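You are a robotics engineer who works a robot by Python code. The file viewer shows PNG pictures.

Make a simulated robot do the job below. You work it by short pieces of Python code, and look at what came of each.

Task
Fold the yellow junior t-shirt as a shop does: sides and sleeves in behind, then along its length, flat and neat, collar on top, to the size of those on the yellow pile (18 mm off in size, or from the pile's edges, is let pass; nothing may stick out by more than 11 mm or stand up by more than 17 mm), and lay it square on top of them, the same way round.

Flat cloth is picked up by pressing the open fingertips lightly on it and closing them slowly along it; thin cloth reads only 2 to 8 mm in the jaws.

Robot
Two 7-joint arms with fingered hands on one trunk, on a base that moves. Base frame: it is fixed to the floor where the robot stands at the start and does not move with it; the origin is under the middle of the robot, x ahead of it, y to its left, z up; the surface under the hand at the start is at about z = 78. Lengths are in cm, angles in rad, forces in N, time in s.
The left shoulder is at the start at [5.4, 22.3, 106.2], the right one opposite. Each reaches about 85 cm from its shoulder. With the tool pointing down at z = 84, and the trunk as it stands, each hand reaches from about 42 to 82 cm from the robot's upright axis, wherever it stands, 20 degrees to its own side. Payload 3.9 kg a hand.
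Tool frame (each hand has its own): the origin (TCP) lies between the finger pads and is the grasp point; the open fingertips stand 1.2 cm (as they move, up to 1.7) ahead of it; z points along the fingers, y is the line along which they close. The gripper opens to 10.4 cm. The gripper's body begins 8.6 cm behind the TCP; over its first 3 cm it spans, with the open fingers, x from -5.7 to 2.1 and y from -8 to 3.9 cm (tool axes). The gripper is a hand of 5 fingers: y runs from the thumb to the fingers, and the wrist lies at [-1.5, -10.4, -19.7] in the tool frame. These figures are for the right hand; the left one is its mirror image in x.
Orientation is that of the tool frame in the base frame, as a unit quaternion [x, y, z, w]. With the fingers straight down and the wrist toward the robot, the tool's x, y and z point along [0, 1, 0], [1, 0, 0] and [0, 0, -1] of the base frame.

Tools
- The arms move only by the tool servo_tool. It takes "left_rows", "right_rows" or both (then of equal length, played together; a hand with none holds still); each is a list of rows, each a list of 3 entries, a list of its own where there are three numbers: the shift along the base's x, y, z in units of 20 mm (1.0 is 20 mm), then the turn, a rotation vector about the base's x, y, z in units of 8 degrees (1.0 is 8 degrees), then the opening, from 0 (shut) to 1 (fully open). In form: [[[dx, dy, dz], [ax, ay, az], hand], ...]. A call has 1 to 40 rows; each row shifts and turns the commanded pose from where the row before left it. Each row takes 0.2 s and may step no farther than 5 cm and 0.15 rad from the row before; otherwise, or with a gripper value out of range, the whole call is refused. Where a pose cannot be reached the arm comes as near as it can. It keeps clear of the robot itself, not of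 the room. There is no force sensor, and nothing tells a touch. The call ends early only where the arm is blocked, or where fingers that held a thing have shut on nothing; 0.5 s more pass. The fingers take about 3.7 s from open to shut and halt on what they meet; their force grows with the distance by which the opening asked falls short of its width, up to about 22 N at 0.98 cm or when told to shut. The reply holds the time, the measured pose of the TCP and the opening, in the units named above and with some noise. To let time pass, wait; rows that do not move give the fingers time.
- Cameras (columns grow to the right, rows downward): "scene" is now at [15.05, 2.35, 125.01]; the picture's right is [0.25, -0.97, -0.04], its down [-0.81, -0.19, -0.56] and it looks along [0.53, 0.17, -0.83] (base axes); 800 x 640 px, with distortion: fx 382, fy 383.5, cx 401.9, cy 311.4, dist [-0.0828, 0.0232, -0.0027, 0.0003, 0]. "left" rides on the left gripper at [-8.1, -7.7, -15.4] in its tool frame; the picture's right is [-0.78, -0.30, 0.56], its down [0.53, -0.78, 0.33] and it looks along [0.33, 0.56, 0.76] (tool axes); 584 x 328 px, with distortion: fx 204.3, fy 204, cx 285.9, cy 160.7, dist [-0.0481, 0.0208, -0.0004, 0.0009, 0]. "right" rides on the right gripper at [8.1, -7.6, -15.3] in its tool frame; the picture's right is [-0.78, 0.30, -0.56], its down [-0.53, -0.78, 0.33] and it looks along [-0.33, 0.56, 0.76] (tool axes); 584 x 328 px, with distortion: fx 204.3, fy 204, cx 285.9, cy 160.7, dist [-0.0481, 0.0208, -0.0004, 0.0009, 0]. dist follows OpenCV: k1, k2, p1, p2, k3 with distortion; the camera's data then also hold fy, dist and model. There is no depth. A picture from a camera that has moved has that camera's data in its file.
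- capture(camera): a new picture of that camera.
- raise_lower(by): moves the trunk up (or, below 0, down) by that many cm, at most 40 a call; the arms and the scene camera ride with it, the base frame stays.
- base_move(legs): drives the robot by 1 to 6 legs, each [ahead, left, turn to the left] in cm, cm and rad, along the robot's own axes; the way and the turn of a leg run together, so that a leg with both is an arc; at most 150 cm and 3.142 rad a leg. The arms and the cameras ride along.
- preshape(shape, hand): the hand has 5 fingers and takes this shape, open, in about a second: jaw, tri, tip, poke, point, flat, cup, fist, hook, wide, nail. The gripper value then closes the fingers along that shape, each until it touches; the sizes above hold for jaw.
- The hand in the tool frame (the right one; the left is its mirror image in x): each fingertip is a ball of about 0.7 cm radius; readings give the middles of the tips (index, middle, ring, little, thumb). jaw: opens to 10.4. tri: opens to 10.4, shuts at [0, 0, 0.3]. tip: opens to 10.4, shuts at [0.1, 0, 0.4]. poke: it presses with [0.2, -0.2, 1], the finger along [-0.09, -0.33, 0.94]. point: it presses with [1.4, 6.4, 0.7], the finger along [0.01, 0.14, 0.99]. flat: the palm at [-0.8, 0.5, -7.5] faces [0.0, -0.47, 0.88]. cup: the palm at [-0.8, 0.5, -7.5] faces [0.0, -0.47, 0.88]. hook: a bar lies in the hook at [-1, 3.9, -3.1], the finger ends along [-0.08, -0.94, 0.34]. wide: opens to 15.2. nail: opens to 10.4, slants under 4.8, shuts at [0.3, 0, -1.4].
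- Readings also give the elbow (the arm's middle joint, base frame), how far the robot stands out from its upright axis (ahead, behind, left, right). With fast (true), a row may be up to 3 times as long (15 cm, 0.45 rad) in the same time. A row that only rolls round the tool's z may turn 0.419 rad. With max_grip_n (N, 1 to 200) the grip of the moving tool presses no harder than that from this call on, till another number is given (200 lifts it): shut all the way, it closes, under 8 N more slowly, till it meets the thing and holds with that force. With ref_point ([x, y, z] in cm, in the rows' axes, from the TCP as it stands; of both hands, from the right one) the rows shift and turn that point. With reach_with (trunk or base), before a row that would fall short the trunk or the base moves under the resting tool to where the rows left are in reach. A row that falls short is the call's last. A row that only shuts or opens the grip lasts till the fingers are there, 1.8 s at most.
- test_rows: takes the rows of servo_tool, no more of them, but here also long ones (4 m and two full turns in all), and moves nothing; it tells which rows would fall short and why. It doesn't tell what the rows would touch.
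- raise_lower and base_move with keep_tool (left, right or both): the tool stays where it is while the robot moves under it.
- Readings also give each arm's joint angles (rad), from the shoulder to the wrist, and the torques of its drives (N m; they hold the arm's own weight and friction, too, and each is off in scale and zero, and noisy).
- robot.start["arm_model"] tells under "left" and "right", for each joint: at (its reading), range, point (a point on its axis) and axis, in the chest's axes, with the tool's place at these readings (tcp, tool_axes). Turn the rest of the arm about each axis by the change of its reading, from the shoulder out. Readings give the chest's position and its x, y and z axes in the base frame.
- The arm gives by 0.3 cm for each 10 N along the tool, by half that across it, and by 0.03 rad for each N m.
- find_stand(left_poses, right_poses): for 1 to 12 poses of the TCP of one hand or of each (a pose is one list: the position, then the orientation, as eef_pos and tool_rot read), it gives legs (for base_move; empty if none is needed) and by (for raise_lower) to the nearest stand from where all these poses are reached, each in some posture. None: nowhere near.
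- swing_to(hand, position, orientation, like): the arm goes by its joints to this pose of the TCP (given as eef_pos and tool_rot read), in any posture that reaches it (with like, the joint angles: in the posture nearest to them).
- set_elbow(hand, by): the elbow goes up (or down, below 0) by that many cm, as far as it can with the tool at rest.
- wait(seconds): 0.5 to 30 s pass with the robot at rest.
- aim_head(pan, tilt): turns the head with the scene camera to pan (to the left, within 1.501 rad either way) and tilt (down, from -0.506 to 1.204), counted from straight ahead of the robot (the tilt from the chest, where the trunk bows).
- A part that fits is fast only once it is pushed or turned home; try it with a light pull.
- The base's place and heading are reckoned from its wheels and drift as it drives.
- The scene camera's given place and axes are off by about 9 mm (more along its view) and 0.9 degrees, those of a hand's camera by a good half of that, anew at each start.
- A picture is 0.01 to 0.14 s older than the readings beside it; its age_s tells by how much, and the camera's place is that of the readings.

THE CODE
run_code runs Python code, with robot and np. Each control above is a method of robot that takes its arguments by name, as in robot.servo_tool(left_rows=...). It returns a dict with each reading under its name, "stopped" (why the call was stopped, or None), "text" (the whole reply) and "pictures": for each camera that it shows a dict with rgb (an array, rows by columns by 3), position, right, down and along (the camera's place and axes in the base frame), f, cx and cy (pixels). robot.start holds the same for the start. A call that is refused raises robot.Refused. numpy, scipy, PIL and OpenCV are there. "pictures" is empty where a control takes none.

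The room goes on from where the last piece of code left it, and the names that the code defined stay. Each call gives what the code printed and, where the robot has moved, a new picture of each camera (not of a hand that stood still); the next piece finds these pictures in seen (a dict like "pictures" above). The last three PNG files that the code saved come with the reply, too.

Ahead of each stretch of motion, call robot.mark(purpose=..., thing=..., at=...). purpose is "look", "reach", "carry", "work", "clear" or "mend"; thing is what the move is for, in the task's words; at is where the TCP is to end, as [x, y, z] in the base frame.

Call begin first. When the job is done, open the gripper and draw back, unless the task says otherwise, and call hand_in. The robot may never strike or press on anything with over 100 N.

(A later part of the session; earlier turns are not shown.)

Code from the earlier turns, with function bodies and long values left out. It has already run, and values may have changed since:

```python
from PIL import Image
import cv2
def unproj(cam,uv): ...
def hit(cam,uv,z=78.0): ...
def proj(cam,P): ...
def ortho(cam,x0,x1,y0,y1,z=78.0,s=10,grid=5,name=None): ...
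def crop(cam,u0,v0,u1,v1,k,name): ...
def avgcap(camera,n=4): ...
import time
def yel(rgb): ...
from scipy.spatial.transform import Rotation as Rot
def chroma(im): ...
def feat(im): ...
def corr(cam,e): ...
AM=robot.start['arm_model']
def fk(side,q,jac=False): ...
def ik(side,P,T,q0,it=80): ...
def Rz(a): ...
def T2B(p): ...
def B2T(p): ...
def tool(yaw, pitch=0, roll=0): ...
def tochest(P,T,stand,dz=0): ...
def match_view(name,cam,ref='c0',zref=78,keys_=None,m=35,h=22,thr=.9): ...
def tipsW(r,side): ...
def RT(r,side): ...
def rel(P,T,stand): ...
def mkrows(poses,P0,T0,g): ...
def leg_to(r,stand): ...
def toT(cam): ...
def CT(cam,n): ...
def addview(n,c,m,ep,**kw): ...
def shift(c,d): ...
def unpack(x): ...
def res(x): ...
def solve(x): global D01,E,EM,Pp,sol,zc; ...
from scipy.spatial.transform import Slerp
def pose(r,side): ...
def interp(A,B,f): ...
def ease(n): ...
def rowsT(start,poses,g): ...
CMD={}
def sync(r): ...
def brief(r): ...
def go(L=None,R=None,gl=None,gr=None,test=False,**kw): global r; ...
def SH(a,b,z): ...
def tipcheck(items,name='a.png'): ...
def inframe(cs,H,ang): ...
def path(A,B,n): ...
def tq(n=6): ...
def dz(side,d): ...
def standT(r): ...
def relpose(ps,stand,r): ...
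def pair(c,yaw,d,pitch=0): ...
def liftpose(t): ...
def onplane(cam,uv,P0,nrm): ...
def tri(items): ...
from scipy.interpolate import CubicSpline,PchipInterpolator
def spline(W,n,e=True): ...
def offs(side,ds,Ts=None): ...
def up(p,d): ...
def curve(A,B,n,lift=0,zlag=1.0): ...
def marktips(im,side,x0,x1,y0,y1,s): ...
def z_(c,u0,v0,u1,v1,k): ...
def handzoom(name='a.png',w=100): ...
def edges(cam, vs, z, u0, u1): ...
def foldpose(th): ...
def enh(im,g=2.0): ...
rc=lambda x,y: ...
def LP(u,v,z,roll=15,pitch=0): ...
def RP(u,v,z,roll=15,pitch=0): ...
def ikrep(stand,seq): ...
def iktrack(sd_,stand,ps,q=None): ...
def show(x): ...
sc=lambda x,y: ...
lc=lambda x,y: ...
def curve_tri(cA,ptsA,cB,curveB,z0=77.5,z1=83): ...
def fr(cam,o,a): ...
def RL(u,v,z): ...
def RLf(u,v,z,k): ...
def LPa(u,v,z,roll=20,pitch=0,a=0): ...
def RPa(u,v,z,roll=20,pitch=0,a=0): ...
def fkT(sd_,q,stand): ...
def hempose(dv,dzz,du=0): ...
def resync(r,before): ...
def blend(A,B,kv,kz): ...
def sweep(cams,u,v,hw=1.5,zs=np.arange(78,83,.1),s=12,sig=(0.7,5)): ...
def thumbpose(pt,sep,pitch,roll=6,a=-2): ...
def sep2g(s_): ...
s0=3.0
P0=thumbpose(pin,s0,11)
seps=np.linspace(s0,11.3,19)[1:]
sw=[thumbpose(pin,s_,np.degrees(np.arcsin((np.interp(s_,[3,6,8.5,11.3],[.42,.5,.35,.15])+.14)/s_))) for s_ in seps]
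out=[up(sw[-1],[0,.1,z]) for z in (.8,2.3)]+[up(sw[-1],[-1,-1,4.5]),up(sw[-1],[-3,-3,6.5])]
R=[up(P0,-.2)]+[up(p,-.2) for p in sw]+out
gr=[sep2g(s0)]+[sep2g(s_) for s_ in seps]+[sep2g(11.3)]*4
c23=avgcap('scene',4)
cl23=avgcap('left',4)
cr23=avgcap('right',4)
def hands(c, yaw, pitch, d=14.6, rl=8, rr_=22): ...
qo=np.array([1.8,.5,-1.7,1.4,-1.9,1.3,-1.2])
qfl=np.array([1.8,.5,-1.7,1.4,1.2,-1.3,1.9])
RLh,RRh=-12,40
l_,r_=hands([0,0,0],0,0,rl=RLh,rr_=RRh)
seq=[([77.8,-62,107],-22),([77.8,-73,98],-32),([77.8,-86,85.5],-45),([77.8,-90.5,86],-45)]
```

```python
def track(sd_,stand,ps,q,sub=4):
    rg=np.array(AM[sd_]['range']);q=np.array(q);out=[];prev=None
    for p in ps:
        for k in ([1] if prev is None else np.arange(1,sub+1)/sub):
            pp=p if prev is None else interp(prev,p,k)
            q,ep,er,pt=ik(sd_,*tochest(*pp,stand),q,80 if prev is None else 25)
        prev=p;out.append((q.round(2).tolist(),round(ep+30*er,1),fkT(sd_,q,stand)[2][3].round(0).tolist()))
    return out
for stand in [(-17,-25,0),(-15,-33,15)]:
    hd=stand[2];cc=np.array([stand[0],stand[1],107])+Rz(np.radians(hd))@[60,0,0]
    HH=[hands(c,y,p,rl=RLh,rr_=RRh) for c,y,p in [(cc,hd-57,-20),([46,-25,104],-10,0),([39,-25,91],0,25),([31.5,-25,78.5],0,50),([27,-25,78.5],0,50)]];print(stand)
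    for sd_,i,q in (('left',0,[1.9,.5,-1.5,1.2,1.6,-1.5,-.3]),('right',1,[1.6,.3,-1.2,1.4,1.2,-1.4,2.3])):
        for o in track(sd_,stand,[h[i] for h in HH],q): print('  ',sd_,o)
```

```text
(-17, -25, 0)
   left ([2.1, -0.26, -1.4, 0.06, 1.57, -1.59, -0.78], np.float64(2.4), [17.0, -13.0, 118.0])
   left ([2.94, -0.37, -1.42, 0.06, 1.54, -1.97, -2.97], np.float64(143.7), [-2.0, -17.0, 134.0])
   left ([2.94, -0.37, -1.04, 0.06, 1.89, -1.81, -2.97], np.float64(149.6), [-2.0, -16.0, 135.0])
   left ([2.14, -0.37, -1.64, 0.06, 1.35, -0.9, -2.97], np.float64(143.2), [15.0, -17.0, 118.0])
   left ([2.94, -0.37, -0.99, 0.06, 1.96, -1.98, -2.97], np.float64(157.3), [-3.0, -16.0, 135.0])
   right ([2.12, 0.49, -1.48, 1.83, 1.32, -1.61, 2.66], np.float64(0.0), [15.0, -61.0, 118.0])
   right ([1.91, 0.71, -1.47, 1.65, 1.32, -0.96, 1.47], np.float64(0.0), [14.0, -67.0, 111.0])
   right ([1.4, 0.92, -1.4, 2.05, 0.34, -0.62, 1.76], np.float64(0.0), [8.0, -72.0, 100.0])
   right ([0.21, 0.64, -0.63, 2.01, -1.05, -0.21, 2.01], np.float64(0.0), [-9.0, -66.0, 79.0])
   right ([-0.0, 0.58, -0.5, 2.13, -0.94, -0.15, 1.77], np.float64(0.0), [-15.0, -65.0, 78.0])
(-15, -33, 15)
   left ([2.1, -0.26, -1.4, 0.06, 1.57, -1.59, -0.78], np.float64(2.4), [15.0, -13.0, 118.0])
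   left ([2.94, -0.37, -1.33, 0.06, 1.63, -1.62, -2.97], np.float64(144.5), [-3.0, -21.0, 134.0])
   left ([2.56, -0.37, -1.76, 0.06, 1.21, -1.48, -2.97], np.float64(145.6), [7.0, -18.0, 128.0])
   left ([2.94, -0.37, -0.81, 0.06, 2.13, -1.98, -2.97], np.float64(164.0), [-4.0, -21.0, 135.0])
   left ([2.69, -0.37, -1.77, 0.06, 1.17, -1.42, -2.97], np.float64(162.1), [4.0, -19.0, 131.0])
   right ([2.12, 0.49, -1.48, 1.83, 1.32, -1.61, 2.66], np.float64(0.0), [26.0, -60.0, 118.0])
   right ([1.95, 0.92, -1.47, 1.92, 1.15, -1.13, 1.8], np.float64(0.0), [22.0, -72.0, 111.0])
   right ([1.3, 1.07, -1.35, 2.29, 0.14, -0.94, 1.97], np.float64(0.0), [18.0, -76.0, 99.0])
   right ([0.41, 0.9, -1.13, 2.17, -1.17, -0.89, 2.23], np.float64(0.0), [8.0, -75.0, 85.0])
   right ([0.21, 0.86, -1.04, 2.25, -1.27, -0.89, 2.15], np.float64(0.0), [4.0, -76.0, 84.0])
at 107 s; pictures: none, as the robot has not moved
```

```python
for stand in [(-17,-25,0),(-16,-30,8),(-15,-33,15)]:
    hd=stand[2];cc=np.array([stand[0],stand[1],107])+Rz(np.radians(hd))@[52,0,0]
    HH=[hands(c,y,p,rl=RLh,rr_=RRh) for c,y,p in [(cc,hd-57,-20),([41,-25,104],-5,0),([37,-25,91],0,25),([31.5,-25,78.5],0,50),([27,-25,78.5],0,50)]];print(stand)
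    for sd_,i,q in (('left',0,[1.9,.5,-1.5,1.2,1.6,-1.5,-.3]),('right',1,[1.6,.3,-1.2,1.4,1.2,-1.4,2.3])):
        for o in track(sd_,stand,[h[i] for h in HH],q): print('  ',sd_,o)
```

```text
(-17, -25, 0)
   left ([2.13, 0.19, -1.51, 1.03, 1.72, -1.56, -0.22], np.float64(0.0), [18.0, 1.0, 119.0])
   left ([2.2, 0.35, -1.7, 1.48, 1.36, -1.46, 0.96], np.float64(0.0), [16.0, 7.0, 120.0])
   left ([1.99, 0.41, -1.92, 2.06, 0.62, -1.6, 1.74], np.float64(0.0), [18.0, 8.0, 114.0])
   left ([0.83, 0.46, -1.49, 2.05, -0.82, -1.7, 1.38], np.float64(0.0), [7.0, 10.0, 83.0])
   left ([0.25, 0.31, -1.02, 2.14, -1.17, -1.32, 1.07], np.float64(0.0), [-8.0, 6.0, 75.0])
   right ([2.28, 0.54, -1.54, 2.09, 1.47, -1.62, 2.88], np.float64(0.0), [13.0, -63.0, 122.0])
   right ([1.92, 0.79, -1.46, 1.79, 1.37, -0.95, 1.44], np.float64(0.0), [12.0, -69.0, 111.0])
   right ([1.36, 0.95, -1.38, 2.12, 0.31, -0.66, 1.77], np.float64(0.0), [7.0, -73.0, 99.0])
   right ([0.21, 0.65, -0.63, 2.01, -1.07, -0.21, 2.03], np.float64(0.0), [-9.0, -66.0, 79.0])
   right ([-0.0, 0.58, -0.5, 2.13, -0.94, -0.15, 1.77], np.float64(0.0), [-15.0, -65.0, 78.0])
(-16, -30, 8)
   left ([2.13, 0.19, -1.51, 1.03, 1.72, -1.56, -0.22], np.float64(0.0), [15.0, 1.0, 119.0])
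   left ([2.18, 0.31, -1.67, 1.45, 1.37, -1.4, 0.86], np.float64(0.0), [13.0, 5.0, 120.0])
   left ([1.91, 0.43, -1.83, 2.06, 0.54, -1.53, 1.61], np.float64(0.0), [14.0, 9.0, 111.0])
   left ([0.88, 0.5, -1.54, 2.07, -0.79, -1.57, 1.42], np.float64(0.0), [3.0, 9.0, 84.0])
   left ([0.39, 0.45, -1.15, 2.18, -1.04, -1.32, 1.15], np.float64(0.0), [-8.0, 6.0, 77.0])
   right ([2.28, 0.54, -1.54, 2.09, 1.47, -1.62, 2.88], np.float64(0.0), [19.0, -63.0, 122.0])
   right ([1.95, 0.88, -1.47, 1.94, 1.26, -1.04, 1.65], np.float64(0.0), [17.0, -72.0, 111.0])
   right ([1.3, 1.0, -1.34, 2.26, 0.19, -0.85, 1.89], np.float64(0.0), [13.0, -75.0, 99.0])
   right ([0.36, 0.82, -0.97, 2.1, -1.17, -0.64, 2.21], np.float64(0.0), [1.0, -73.0, 83.0])
   right ([0.05, 0.72, -0.72, 2.2, -1.23, -0.51, 2.07], np.float64(0.0), [-6.0, -72.0, 81.0])
(-15, -33, 15)
   left ([2.13, 0.19, -1.51, 1.03, 1.72, -1.56, -0.22], np.float64(0.0), [12.0, 1.0, 119.0])
   left ([2.16, 0.24, -1.65, 1.4, 1.39, -1.36, 0.78], np.float64(0.0), [11.0, 3.0, 120.0])
   left ([1.86, 0.4, -1.78, 2.03, 0.51, -1.46, 1.52], np.float64(0.0), [11.0, 8.0, 110.0])
   left ([0.93, 0.5, -1.59, 2.06, -0.76, -1.48, 1.45], np.float64(0.0), [1.0, 9.0, 85.0])
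   left ([0.52, 0.5, -1.27, 2.17, -0.96, -1.3, 1.21], np.float64(0.0), [-9.0, 6.0, 79.0])
   right ([2.28, 0.54, -1.54, 2.09, 1.47, -1.62, 2.88], np.float64(0.0), [23.0, -62.0, 122.0])
   right ([1.98, 0.98, -1.47, 2.05, 1.2, -1.11, 1.78], np.float64(0.0), [21.0, -74.0, 111.0])
   right ([1.29, 1.08, -1.36, 2.36, 0.11, -0.99, 2.0], np.float64(0.0), [18.0, -76.0, 99.0])
   right ([0.43, 0.9, -1.15, 2.17, -1.17, -0.91, 2.24], np.float64(0.0), [9.0, -75.0, 86.0])
   right ([0.23, 0.87, -1.06, 2.25, -1.27, -0.9, 2.16], np.float64(0.0), [4.0, -76.0, 84.0])
at 107 s; pictures: none, as the robot has not moved
```

```python
robot.mark(purpose="look",thing="floor behind the robot",at=T2B(CMD['right'][0]).tolist())
r=robot.aim_head(pan=-1.5,tilt=0.8)
cb=avgcap('scene',2)
im=ortho(CT(cb,'scene'),-140,60,-180,60,z=0,s=4,grid=20)
for c in ((-16,-47,26),(-16,-47,45)): cv2.circle(im,(int((60-c[1])*4),int((60-c[0])*4)),c[2]*4,(255,0,0),1)
Image.fromarray(im).save('o0.png')
```

```text
at 109 s; pictures: scene, o0.png
```

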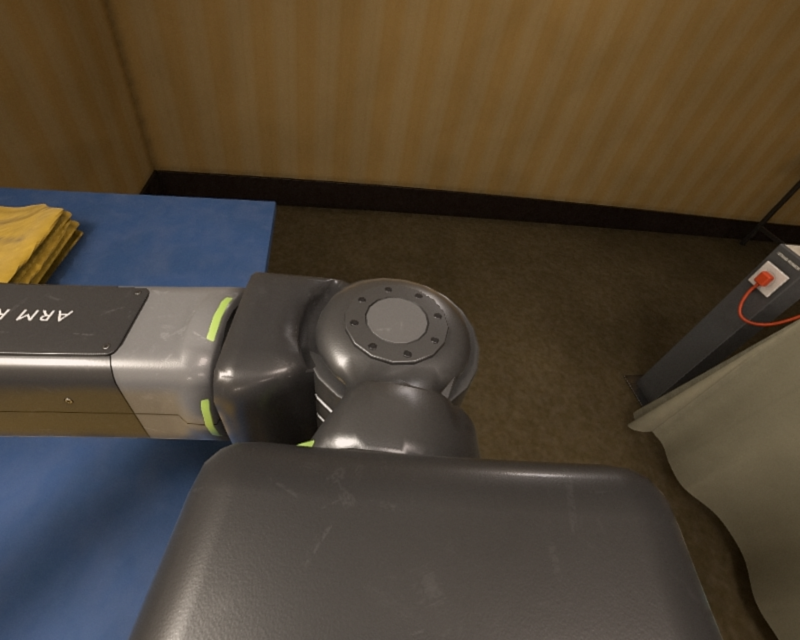

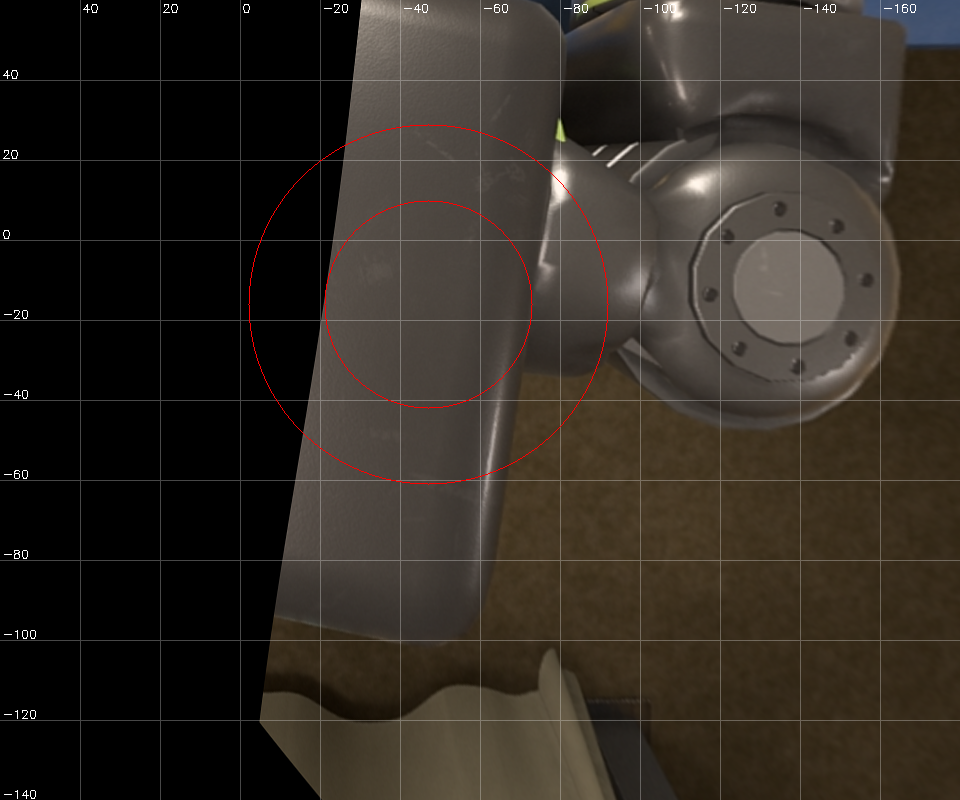

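```python
r=robot.aim_head(pan=0.1,tilt=0.82)
stP=(-16,-47,12)
WR=relpose([hands([22,-50,91],0,28,rl=RLh,rr_=RRh)[1]],stP,r)[0];print(WR[0])
PL0=LPa(77.2,-9.7,80.05,3,1.6,-.5)
n=16
R=curve(CMD['right'],WR,n,lift=1.5)
L=[CMD['left']]*4+curve(CMD['left'],up(PL0,2.8),n-4,zlag=2)
gl=list(np.minimum(.86,np.linspace(.4,1.1,n)));gr=[.8]*n
go(L+[PL0],R+[WR],gl+[.86],gr+[.8],test=True)
# the rest of the way, as seen from this stand
HH=[hands(c,y,p,rl=RLh,rr_=RRh) for c,y,p in [([26,-40,78.5],0,50),([31.5,-40,78.5],0,50),([37,-40,91],0,25),([41,-40,104],-5,0),([35,-36,107],-45,-18)]]
Ls=[PL0]+relpose([(np.array([41,-40,80.]),tool(0,1.6,3)),(np.array([38,-36,88.]),tool(5,15,3))]+[h[0] for h in HH],stP,r)
Rs=[WR]*3+relpose([h[1] for h in HH],stP,r)
go(L+Ls,R+Rs,.8,.8,test=True);
```

```text
[ 49.492 -38.804  91.   ]
right hand would fall short: row 11, 12, 13, 14, 15, 16 (row 11: joint 4 at its end (1 is at the shoulder); short by 1.5 cm and 0.07 rad; the last pose is in reach with the trunk moved by 10.0 cm; with reach_with the robot looks for a place from which the rows are in reach)
left fingertips at the last pose, as now bent (base frame): [[76.7, 11.1, 79.9], [78.3, 11.6, 80.0], [79.8, 12.0, 80.4], [81.3, 12.3, 81.7], [75.7, 16.2, 79.9]]
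right fingertips at the last pose, as now bent (base frame): [[63.8, -22.0, 93.6], [64.2, -23.4, 92.7], [64.4, -24.8, 92.0], [63.7, -27.0, 92.1], [54.0, -21.5, 88.2]]
right hand would fall short: row 11, 12, 13, 14, 15, 16, 17, 18, 19, 20 (row 11: joint 4 at its end (1 is at the shoulder); short by 1.5 cm and 0.07 rad; another posture of the arm reaches the last pose; with reach_with the robot looks for a place from which the rows are in reach)
left fingertips at the last pose, as now bent (base frame): [[80.8, -0.2, 105.9], [82.2, 0.7, 106.2], [83.5, 1.4, 106.9], [85.0, 1.8, 108.3], [78.3, 3.9, 107.7]]
right fingertips at the last pose, as now bent (base frame): [[72.3, -10.7, 105.3], [71.2, -11.3, 104.3], [69.9, -12.0, 103.5], [68.0, -13.2, 104.0], [65.2, -2.7, 108.6]]
at 111 s; pictures: scene
```

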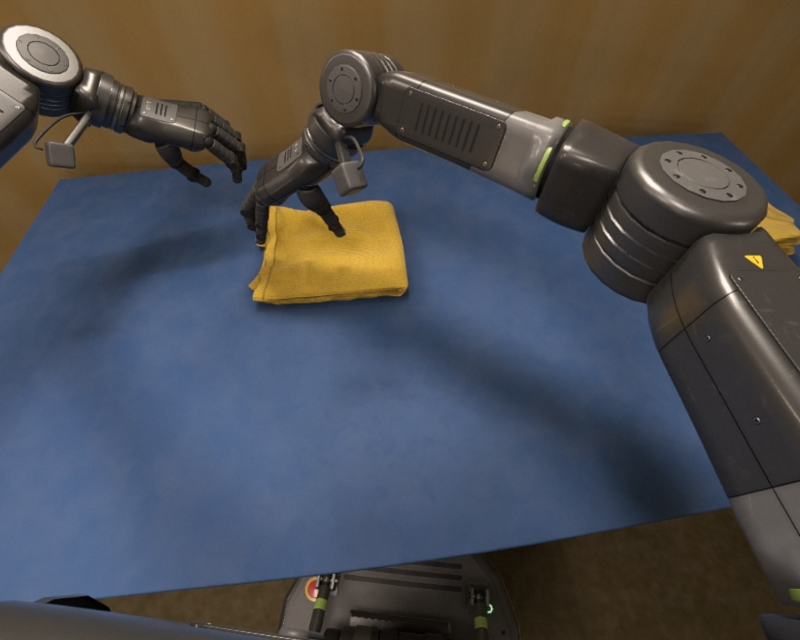

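```python
WR=relpose([hands([35,-54,90],0,22,rl=RLh,rr_=RRh)[1]],stP,r)[0];print(WR[0])
R=curve(CMD['right'],WR,n,lift=1.5)
HH=[hands(c,y,p,rl=RLh,rr_=RRh) for c,y,p in [([27,-40,83],0,45),([28,-40,78.5],0,50),([31.5,-40,78.5],0,50),([35,-40,85],0,38),([39,-40,92],0,24),([42,-40,99],0,10),([43,-40,105],-8,0),([41,-38,107],-25,-10),([38,-36,107],-45,-18)]]
Ls=[PL0]+relpose([(np.array([41,-40,80.]),tool(0,1.6,3)),(np.array([38,-36,86.]),tool(5,15,3))]+[h[0] for h in HH],stP,r)
Rs=[WR]*3+relpose([h[1] for h in HH],stP,r)
t=go(L+Ls,R+Rs,.8,.8,test=True)
```

```text
[ 59.741 -47.745  90.   ]
every row is in reach
left fingertips at the last pose, as now bent (base frame): [[83.8, -0.6, 105.9], [85.2, 0.4, 106.2], [86.5, 1.1, 106.9], [87.9, 1.4, 108.3], [81.2, 3.6, 107.7]]
right fingertips at the last pose, as now bent (base frame): [[75.3, -11.0, 105.4], [74.1, -11.7, 104.3], [72.9, -12.4, 103.5], [71.0, -13.5, 104.0], [68.2, -3.0, 108.6]]
at 111 s; pictures: scene
```

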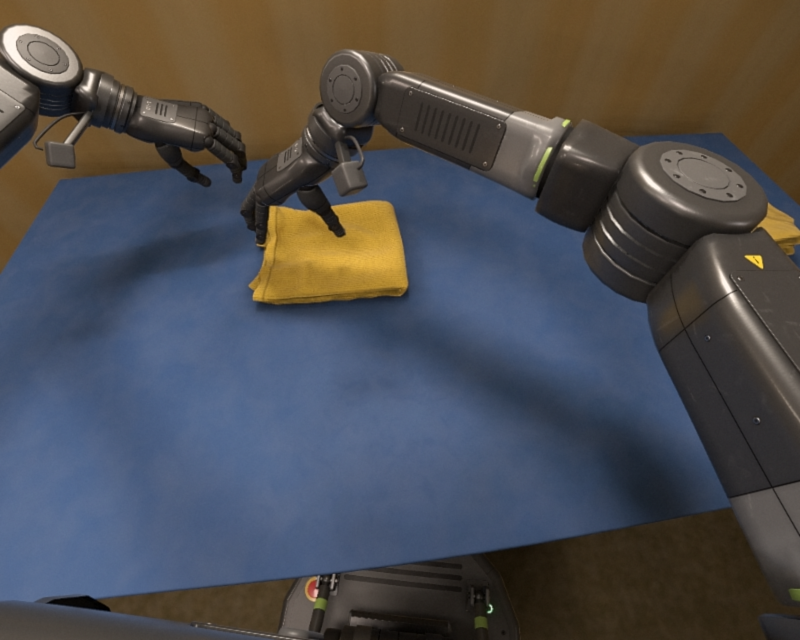

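```python
robot.mark(purpose="reach",thing="folded t-shirt",at=T2B(PL0[0]).tolist())
go(L+path(up(PL0,2.8),PL0,4),R+[WR]*4,gl+[.86]*4,gr+[.8]*4)
print(B2T(r['right_elbow']),B2T(r['left_elbow']))
```

```text
t 115.9 stopped None chest [23.39, -7.61, 106.76]
left [77.03 -9.95 80.27] err [-0.17 -0.25  0.22] [ 0.1 -0.1 -0.1] w 8.98 q [1.527, 0.785, -1.466, 1.454, 1.894, -1.0, -0.871] 
   tips [[-0.55, 5.09, 0.43], [1.12, 5.18, 0.38], [2.81, 5.19, 0.03], [4.36, 5.12, -1.69], [0.03, -5.25, 0.39]] tq [14.89, 2.07, 8.25, 3.07, 0.45, 0.58, 0.0]
right [ 59.72 -47.83  90.  ] err [-0.02 -0.09  0.  ] [-0.1 -0.2  0.2] w 8.83 q [1.075, 1.55, -1.197, 2.34, 0.211, -0.45, 1.96] 
   tips [[0.67, 4.8, 0.57], [-1.09, 4.7, 0.39], [-2.63, 4.95, -0.01], [-4.27, 4.85, -1.45], [0.03, -4.86, 0.29]] tq [7.69, 4.68, 9.14, 1.62, -0.7, 0.11, 0.08]
[ 14.636 -69.309 105.3  ] [ 56.648  23.032 101.6  ]
at 116 s; pictures: scene, right, left
```

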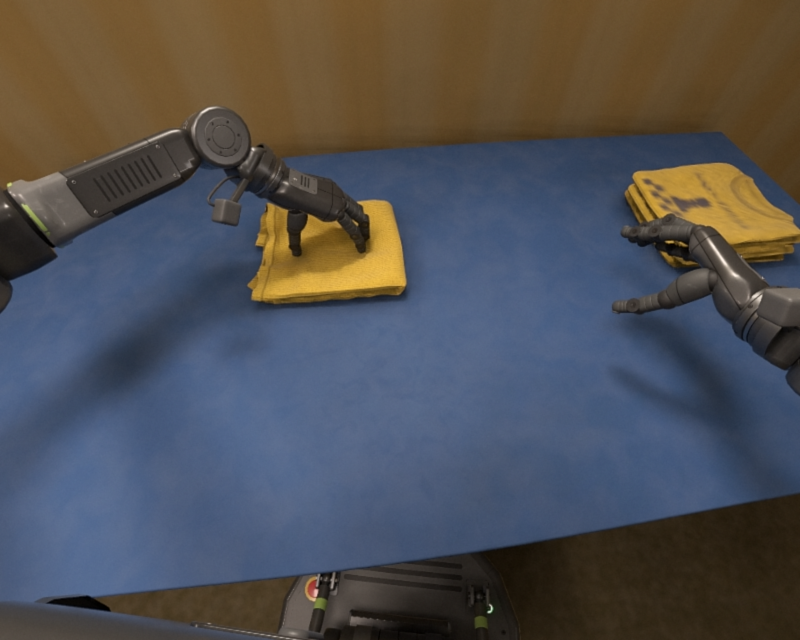

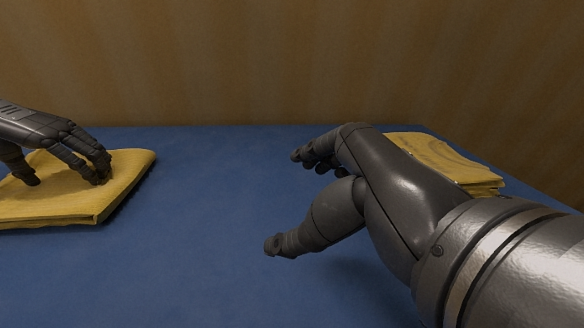

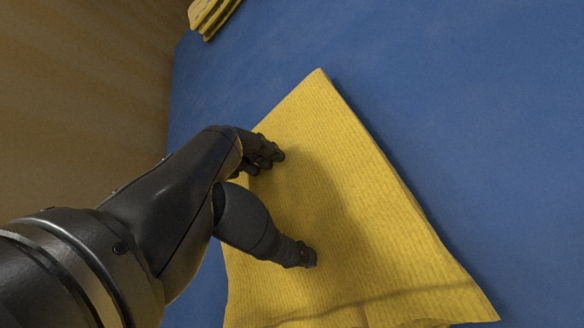

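```python
go(path(CMD['left'],up(CMD['left'],-.35),2),None,.86)
time.sleep(.5)
c24=avgcap('scene',3)
Image.fromarray(np.hstack([ortho(CT(c24,'scene'),60,95,-28,12,z=79.6,s=18),ortho(CT(c24,'scene'),60,95,-98,-58,z=83.2,s=18)])).save('o0.png')
```

```text
t 116.6 stopped None chest [23.38, -7.62, 106.76]
left [77.01 -9.9  80.  ] err [-0.19 -0.2   0.3 ] [ 0.1 -0.1 -0.1] w 8.99 q [1.522, 0.787, -1.464, 1.454, 1.892, -0.995, -0.874] 
   tips [[-0.55, 5.09, 0.43], [1.12, 5.18, 0.38], [2.81, 5.19, 0.03], [4.36, 5.12, -1.69], [0.03, -5.25, 0.39]] tq [14.25, 2.38, 7.29, 2.84, 0.24, 0.54, 0.03]
right [ 59.71 -47.85  90.  ] err [-0.04 -0.1   0.  ] [-0.  -0.2  0. ] w 8.83 q [1.075, 1.55, -1.197, 2.34, 0.211, -0.45, 1.96] 
   tips [[0.67, 4.8, 0.57], [-1.09, 4.7, 0.39], [-2.63, 4.95, -0.01], [-4.27, 4.85, -1.45], [0.03, -4.86, 0.29]] tq [8.82, 4.88, 8.46, 1.03, -0.61, 0.19, 0.08]
at 117 s; pictures: scene, o0.png
```

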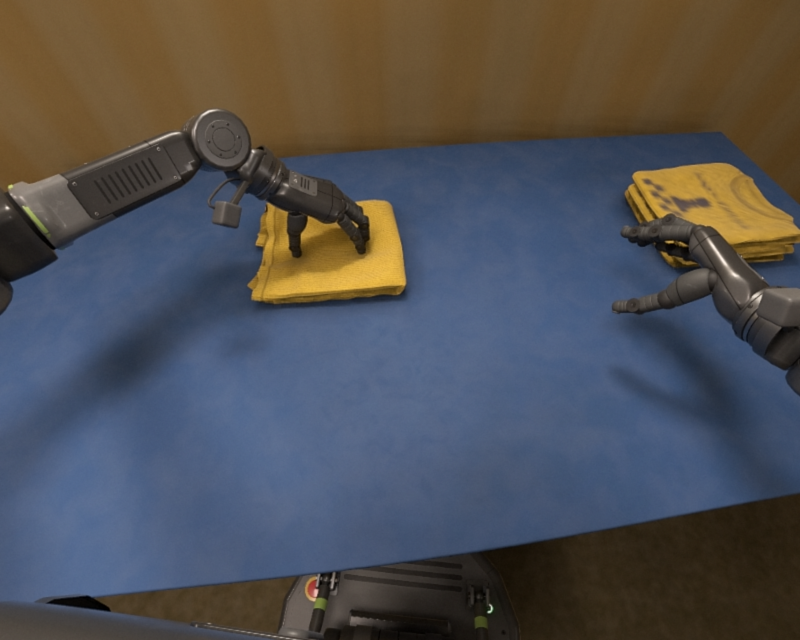

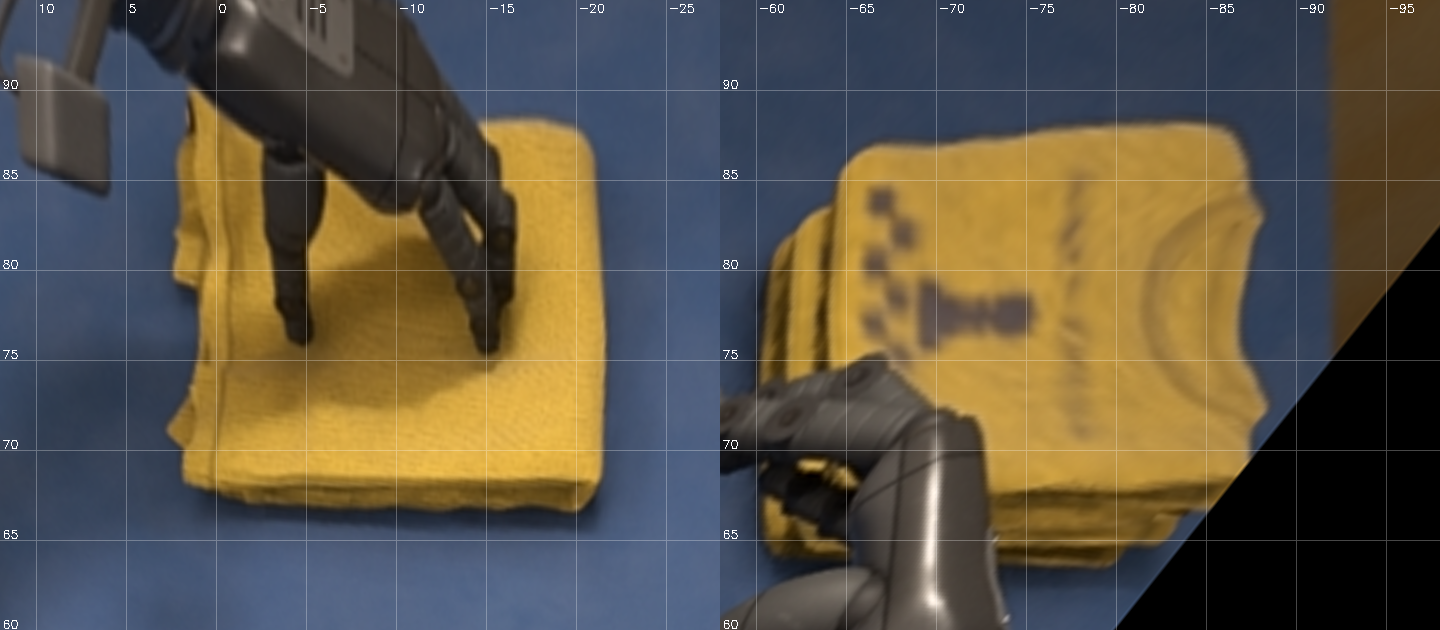

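```python
A=up(CMD['left'],-.13)
Bf=relpose([(np.array([42.8,-40,A[0][2]]),tool(-.5,1.6,3))],stP,r)[0];print(Bf[0])
L=[A]+path(A,Bf,20)
robot.mark(purpose="carry",thing="folded t-shirt",at=T2B([41,-40,80]).tolist())
go(L,None,.86)
time.sleep(.3)
c25=avgcap('scene',3)
ortho(CT(c25,'scene'),55,95,-52,-10,z=79.6,s=18,name='o0.png');
```

```text
[ 75.53  -31.459  79.57 ]
t 121.2 stopped None chest [23.38, -7.75, 106.8]
left [ 75.35 -31.73  79.87] err [-0.18 -0.27  0.3 ] [0.2 0.2 0.1] w 8.89 q [1.616, 0.161, -1.637, 1.421, 0.84, -1.218, 1.185] 
   tips [[-0.56, 5.2, 0.41], [1.12, 5.18, 0.38], [2.81, 5.19, 0.03], [4.36, 5.12, -1.69], [-0.02, -5.18, 0.32]] tq [15.46, -0.8, 6.73, 2.84, -0.55, 0.42, 0.16]
right [ 59.69 -47.89  89.99] err [-0.05 -0.14 -0.01] [-0.  -0.2  0. ] w 8.83 q [1.075, 1.548, -1.197, 2.342, 0.211, -0.454, 1.958] 
   tips [[0.67, 4.8, 0.57], [-1.09, 4.7, 0.39], [-2.63, 4.95, -0.01], [-4.27, 4.85, -1.45], [0.03, -4.86, 0.29]] tq [9.18, 4.7, 8.39, 0.88, -0.57, 0.13, 0.05]
at 121 s; pictures: scene, left, o0.png
```

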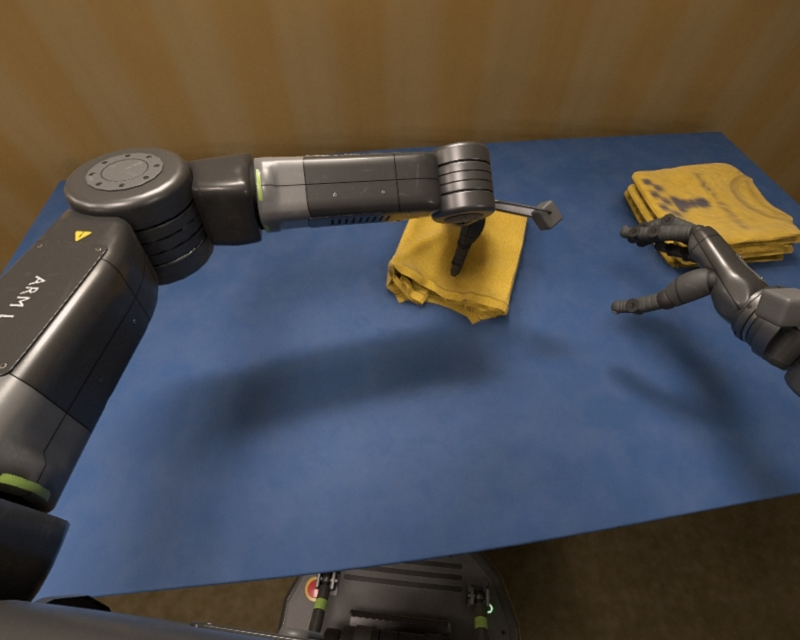

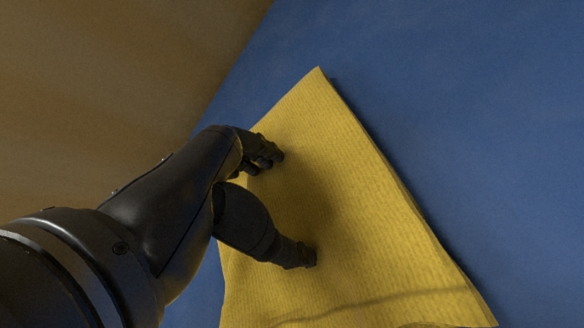

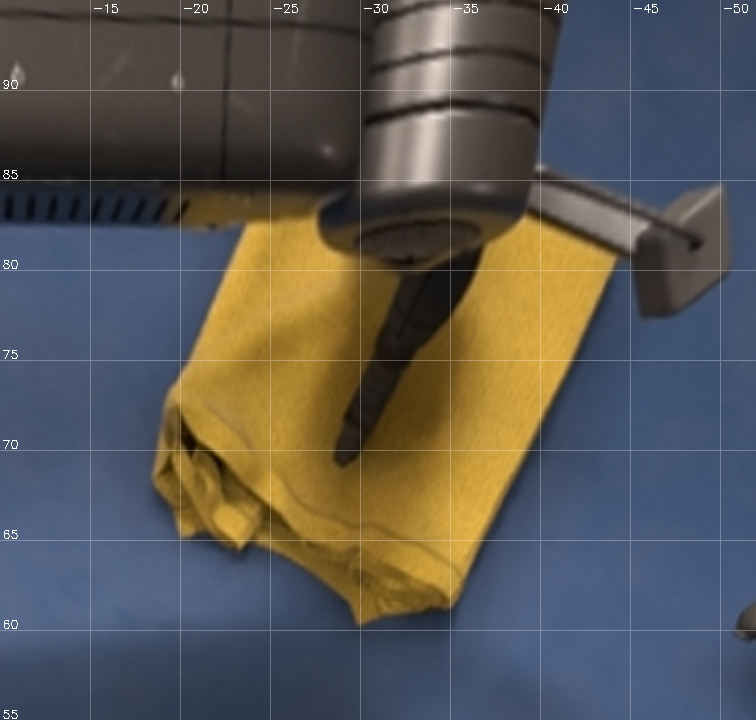

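```python
before={k:pose(r,k) for k in CMD}
leg=leg_to(r,stP);print(leg)
r=robot.base_move(legs=[leg]);print(r['stopped'],standT(r))
resync(r,before);brief(r)
c26=avgcap('scene',4);cl26=avgcap('left',3);cr26=avgcap('right',3)
Image.fromarray(np.hstack([ortho(CT(c26,'scene'),22,62,-60,-20,z=77.9,s=18),ortho(CT(cl26,'left'),22,62,-60,-20,z=77.9,s=18)])).save('o0.png')
```

```text
[-35.22351060344235, -33.30438350507376, 0.4188721293383272]
None [-16.701 -46.385  11.434]
t 129.6 stopped None chest [-0.42, -48.9, 106.8]
left [ 42.57 -40.19  79.87] err [-0.06 -0.32  0.3 ] [0.1 0.2 0.1] w 8.39 q [1.616, 0.162, -1.635, 1.422, 0.838, -1.218, 1.183] 
   tips [[-0.61, 4.83, 0.57], [1.08, 4.84, 0.38], [2.68, 4.24, -0.05], [4.35, 4.52, -1.29], [0.01, -5.13, 0.28]] tq [15.34, -1.02, 6.24, 2.8, -0.41, 0.45, 0.03]
right [ 34.7  -61.32  90.  ] err [ 0.01 -0.15 -0.01] [ 0.  -0.2  0. ] w 8.83 q [1.077, 1.548, -1.196, 2.34, 0.223, -0.454, 1.948] 
   tips [[0.67, 4.8, 0.57], [-1.09, 4.7, 0.39], [-2.63, 4.95, -0.01], [-4.27, 4.85, -1.45], [0.03, -4.86, 0.29]] tq [8.46, 4.25, 8.3, 0.86, -0.49, 0.1, 0.0]
at 130 s; pictures: scene, right, left, o0.png
```

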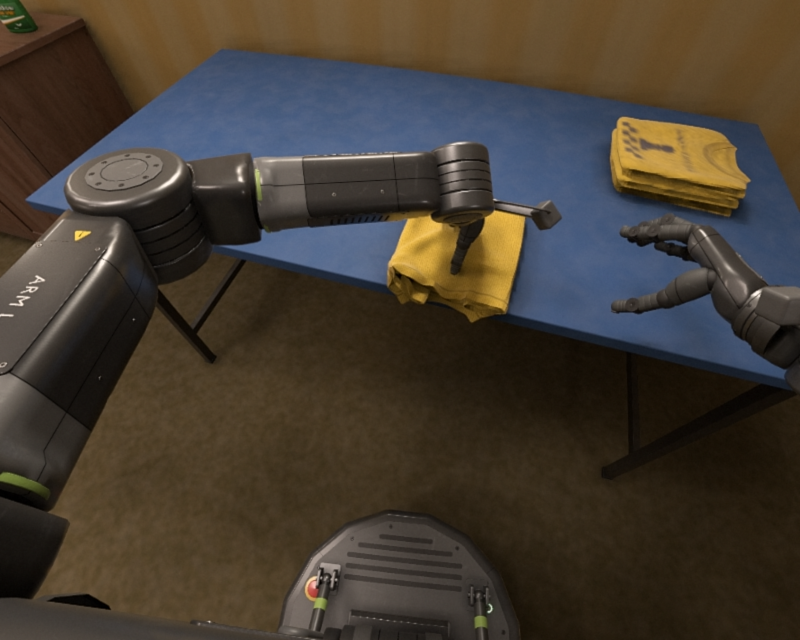

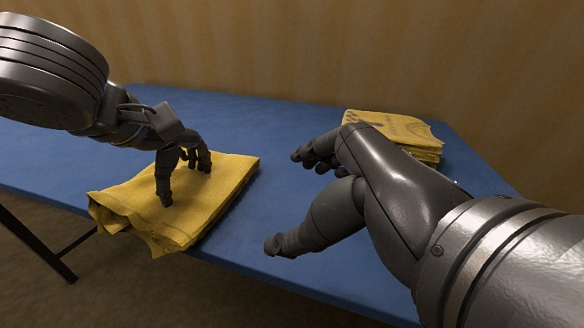

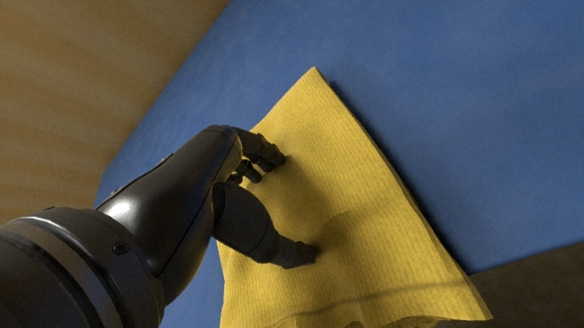

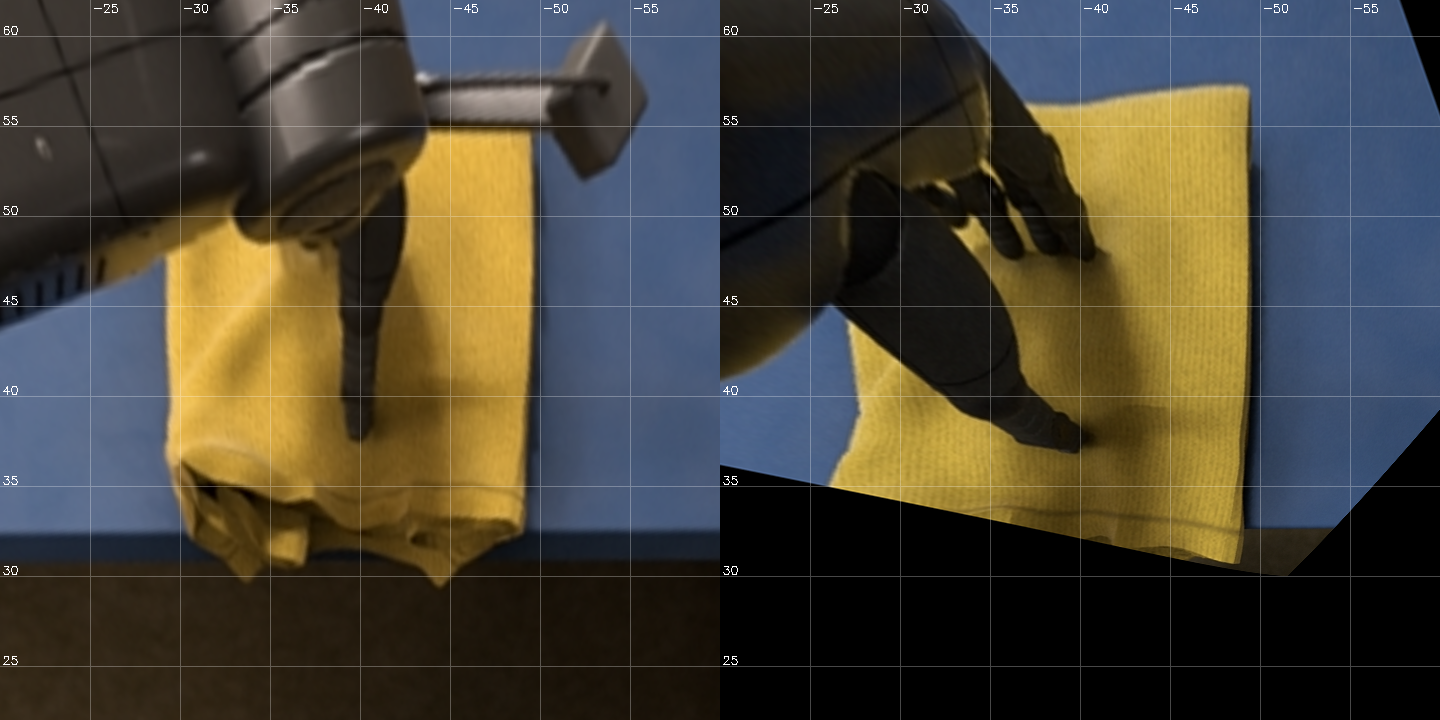

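```python
A=CMD['left'];B_=up(A,[-2.7,0,0])
pre=hands([22.5,-39.6,80],0,50,rl=RLh,rr_=RRh)
mid=hands([30,-39.6,87.5],0,28,rl=RLh,rr_=RRh)
L=path(A,B_,4)+[up(B_,z) for z in (.8,2.4)]
B2=up(B_,[-1,1,5.2])
def multi(keys,n):
    P=np.array([k[0] for k in keys]);sd=np.r_[0,np.cumsum(np.linalg.norm(np.diff(P,axis=0),axis=1)+1e-3)]
    t=sd[-1]*ease(n);PP_=PchipInterpolator(sd,P)(t);Rr=Slerp(sd,Rot.from_matrix([k[1] for k in keys]))(np.clip(t,0,sd[-1])).as_matrix()
    return list(zip(PP_,Rr))
L+=multi([L[-1],B2,mid[0],pre[0]],14)
R=[CMD['right']]*6+multi([CMD['right'],(np.array([27,-55,87.]),interp(CMD['right'],pre[1],.6)[1]),pre[1]],14)
gl=[.88]*6+[.8]*14
go(L,R,gl,.8,test=True)
robot.mark(purpose="reach",thing="collar end of the folded t-shirt",at=T2B(pre[0][0]).tolist())
go(L,R,gl,.8)
time.sleep(.5)
c27=avgcap('scene',4);cl27=avgcap('left',4);cr27=avgcap('right',4)
print(B2T(r['right_elbow']),B2T(r['left_elbow']))
ortho(CT(c27,'scene'),18,58,-60,-20,z=78.5,s=20,name='o0.png');
```

```text
right hand would fall short: row 11, 12, 13 (row 11: joint 4 at its end (1 is at the shoulder); short by 1.0 cm and 0.017 rad; another posture of the arm reaches the last pose; with reach_with the robot looks for a place from which the rows are in reach)
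left fingertips at the last pose, as now bent (base frame): [[34.7, -23.7, 83.6], [34.0, -22.2, 84.0], [32.6, -21.1, 84.0], [31.2, -20.2, 85.1], [28.3, -25.1, 76.3]]
right fingertips at the last pose, as now bent (base frame): [[38.3, -36.3, 83.6], [39.5, -37.4, 83.0], [40.6, -38.6, 82.7], [41.1, -40.8, 82.7], [32.7, -38.7, 76.1]]
t 132.9 stopped None chest [-0.48, -48.86, 106.88]
left [ 35.51 -35.76  86.85] err [13.01 -3.46  6.85] [-4.5 37.1 -2.9] w 8.34 q [1.71, 0.382, -1.637, 1.944, 0.654, -1.463, 1.415] 
   tips [[-0.59, 4.95, 0.48], [1.08, 4.84, 0.38], [2.66, 4.89, 0.06], [4.29, 4.83, -1.53], [-0.03, -4.87, 0.32]] tq [14.73, 0.81, 7.65, 2.22, -0.93, 0.23, 0.05]
right [ 29.73 -57.7   88.38] err [  7.23 -10.8    8.38] [ 0.2 17.9 -0. ] w 8.83 q [0.904, 1.492, -1.288, 2.508, -0.476, -0.703, 2.328] 
   tips [[0.67, 4.8, 0.57], [-1.09, 4.7, 0.39], [-2.63, 4.95, -0.01], [-4.27, 4.85, -1.45], [0.03, -4.86, 0.29]] tq [8.15, 4.89, 7.36, 3.17, -0.81, -0.14, 0.03]
[  2.895 -98.531 103.4  ] [ 12.581  -7.322 105.9  ]
at 133 s; pictures: scene, right, left, o0.png
```

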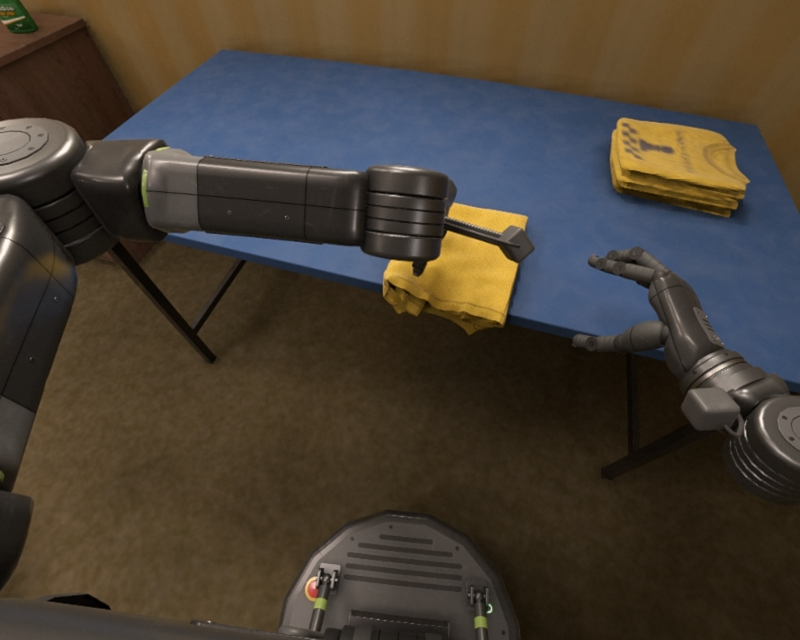

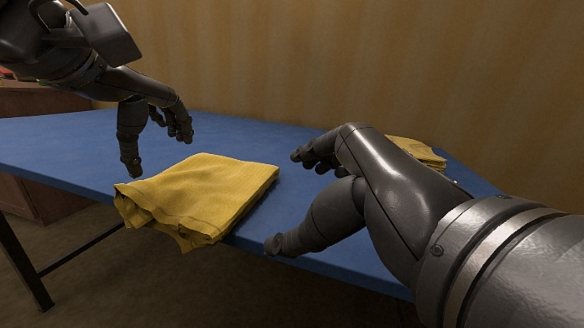

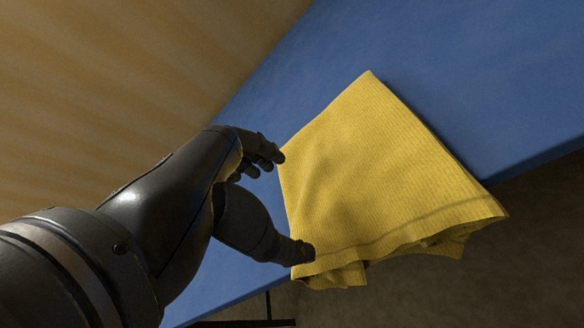

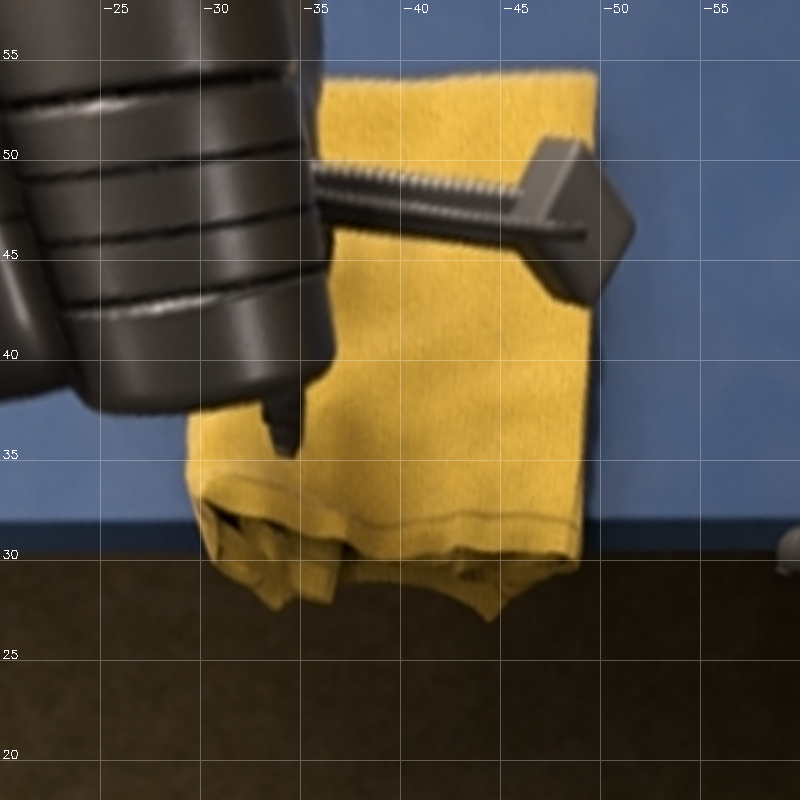

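```python
sync(r)
def safe(L,R,gl,gr,**kw):
    t=go(L,R,gl,gr,test=True)
    if not t['text'].startswith('every row'): raise RuntimeError('short')
    return go(L,R,gl,gr,**kw)
Image.fromarray(np.hstack([z_(c27,375,255,520,345,6),z_(cr27,100,165,245,255,6)])).save('a.png')
Image.fromarray(z_(cl27,270,180,520,310,6)).save('b.png')
```

```text
at 133 s; pictures: a.png, b.png
```

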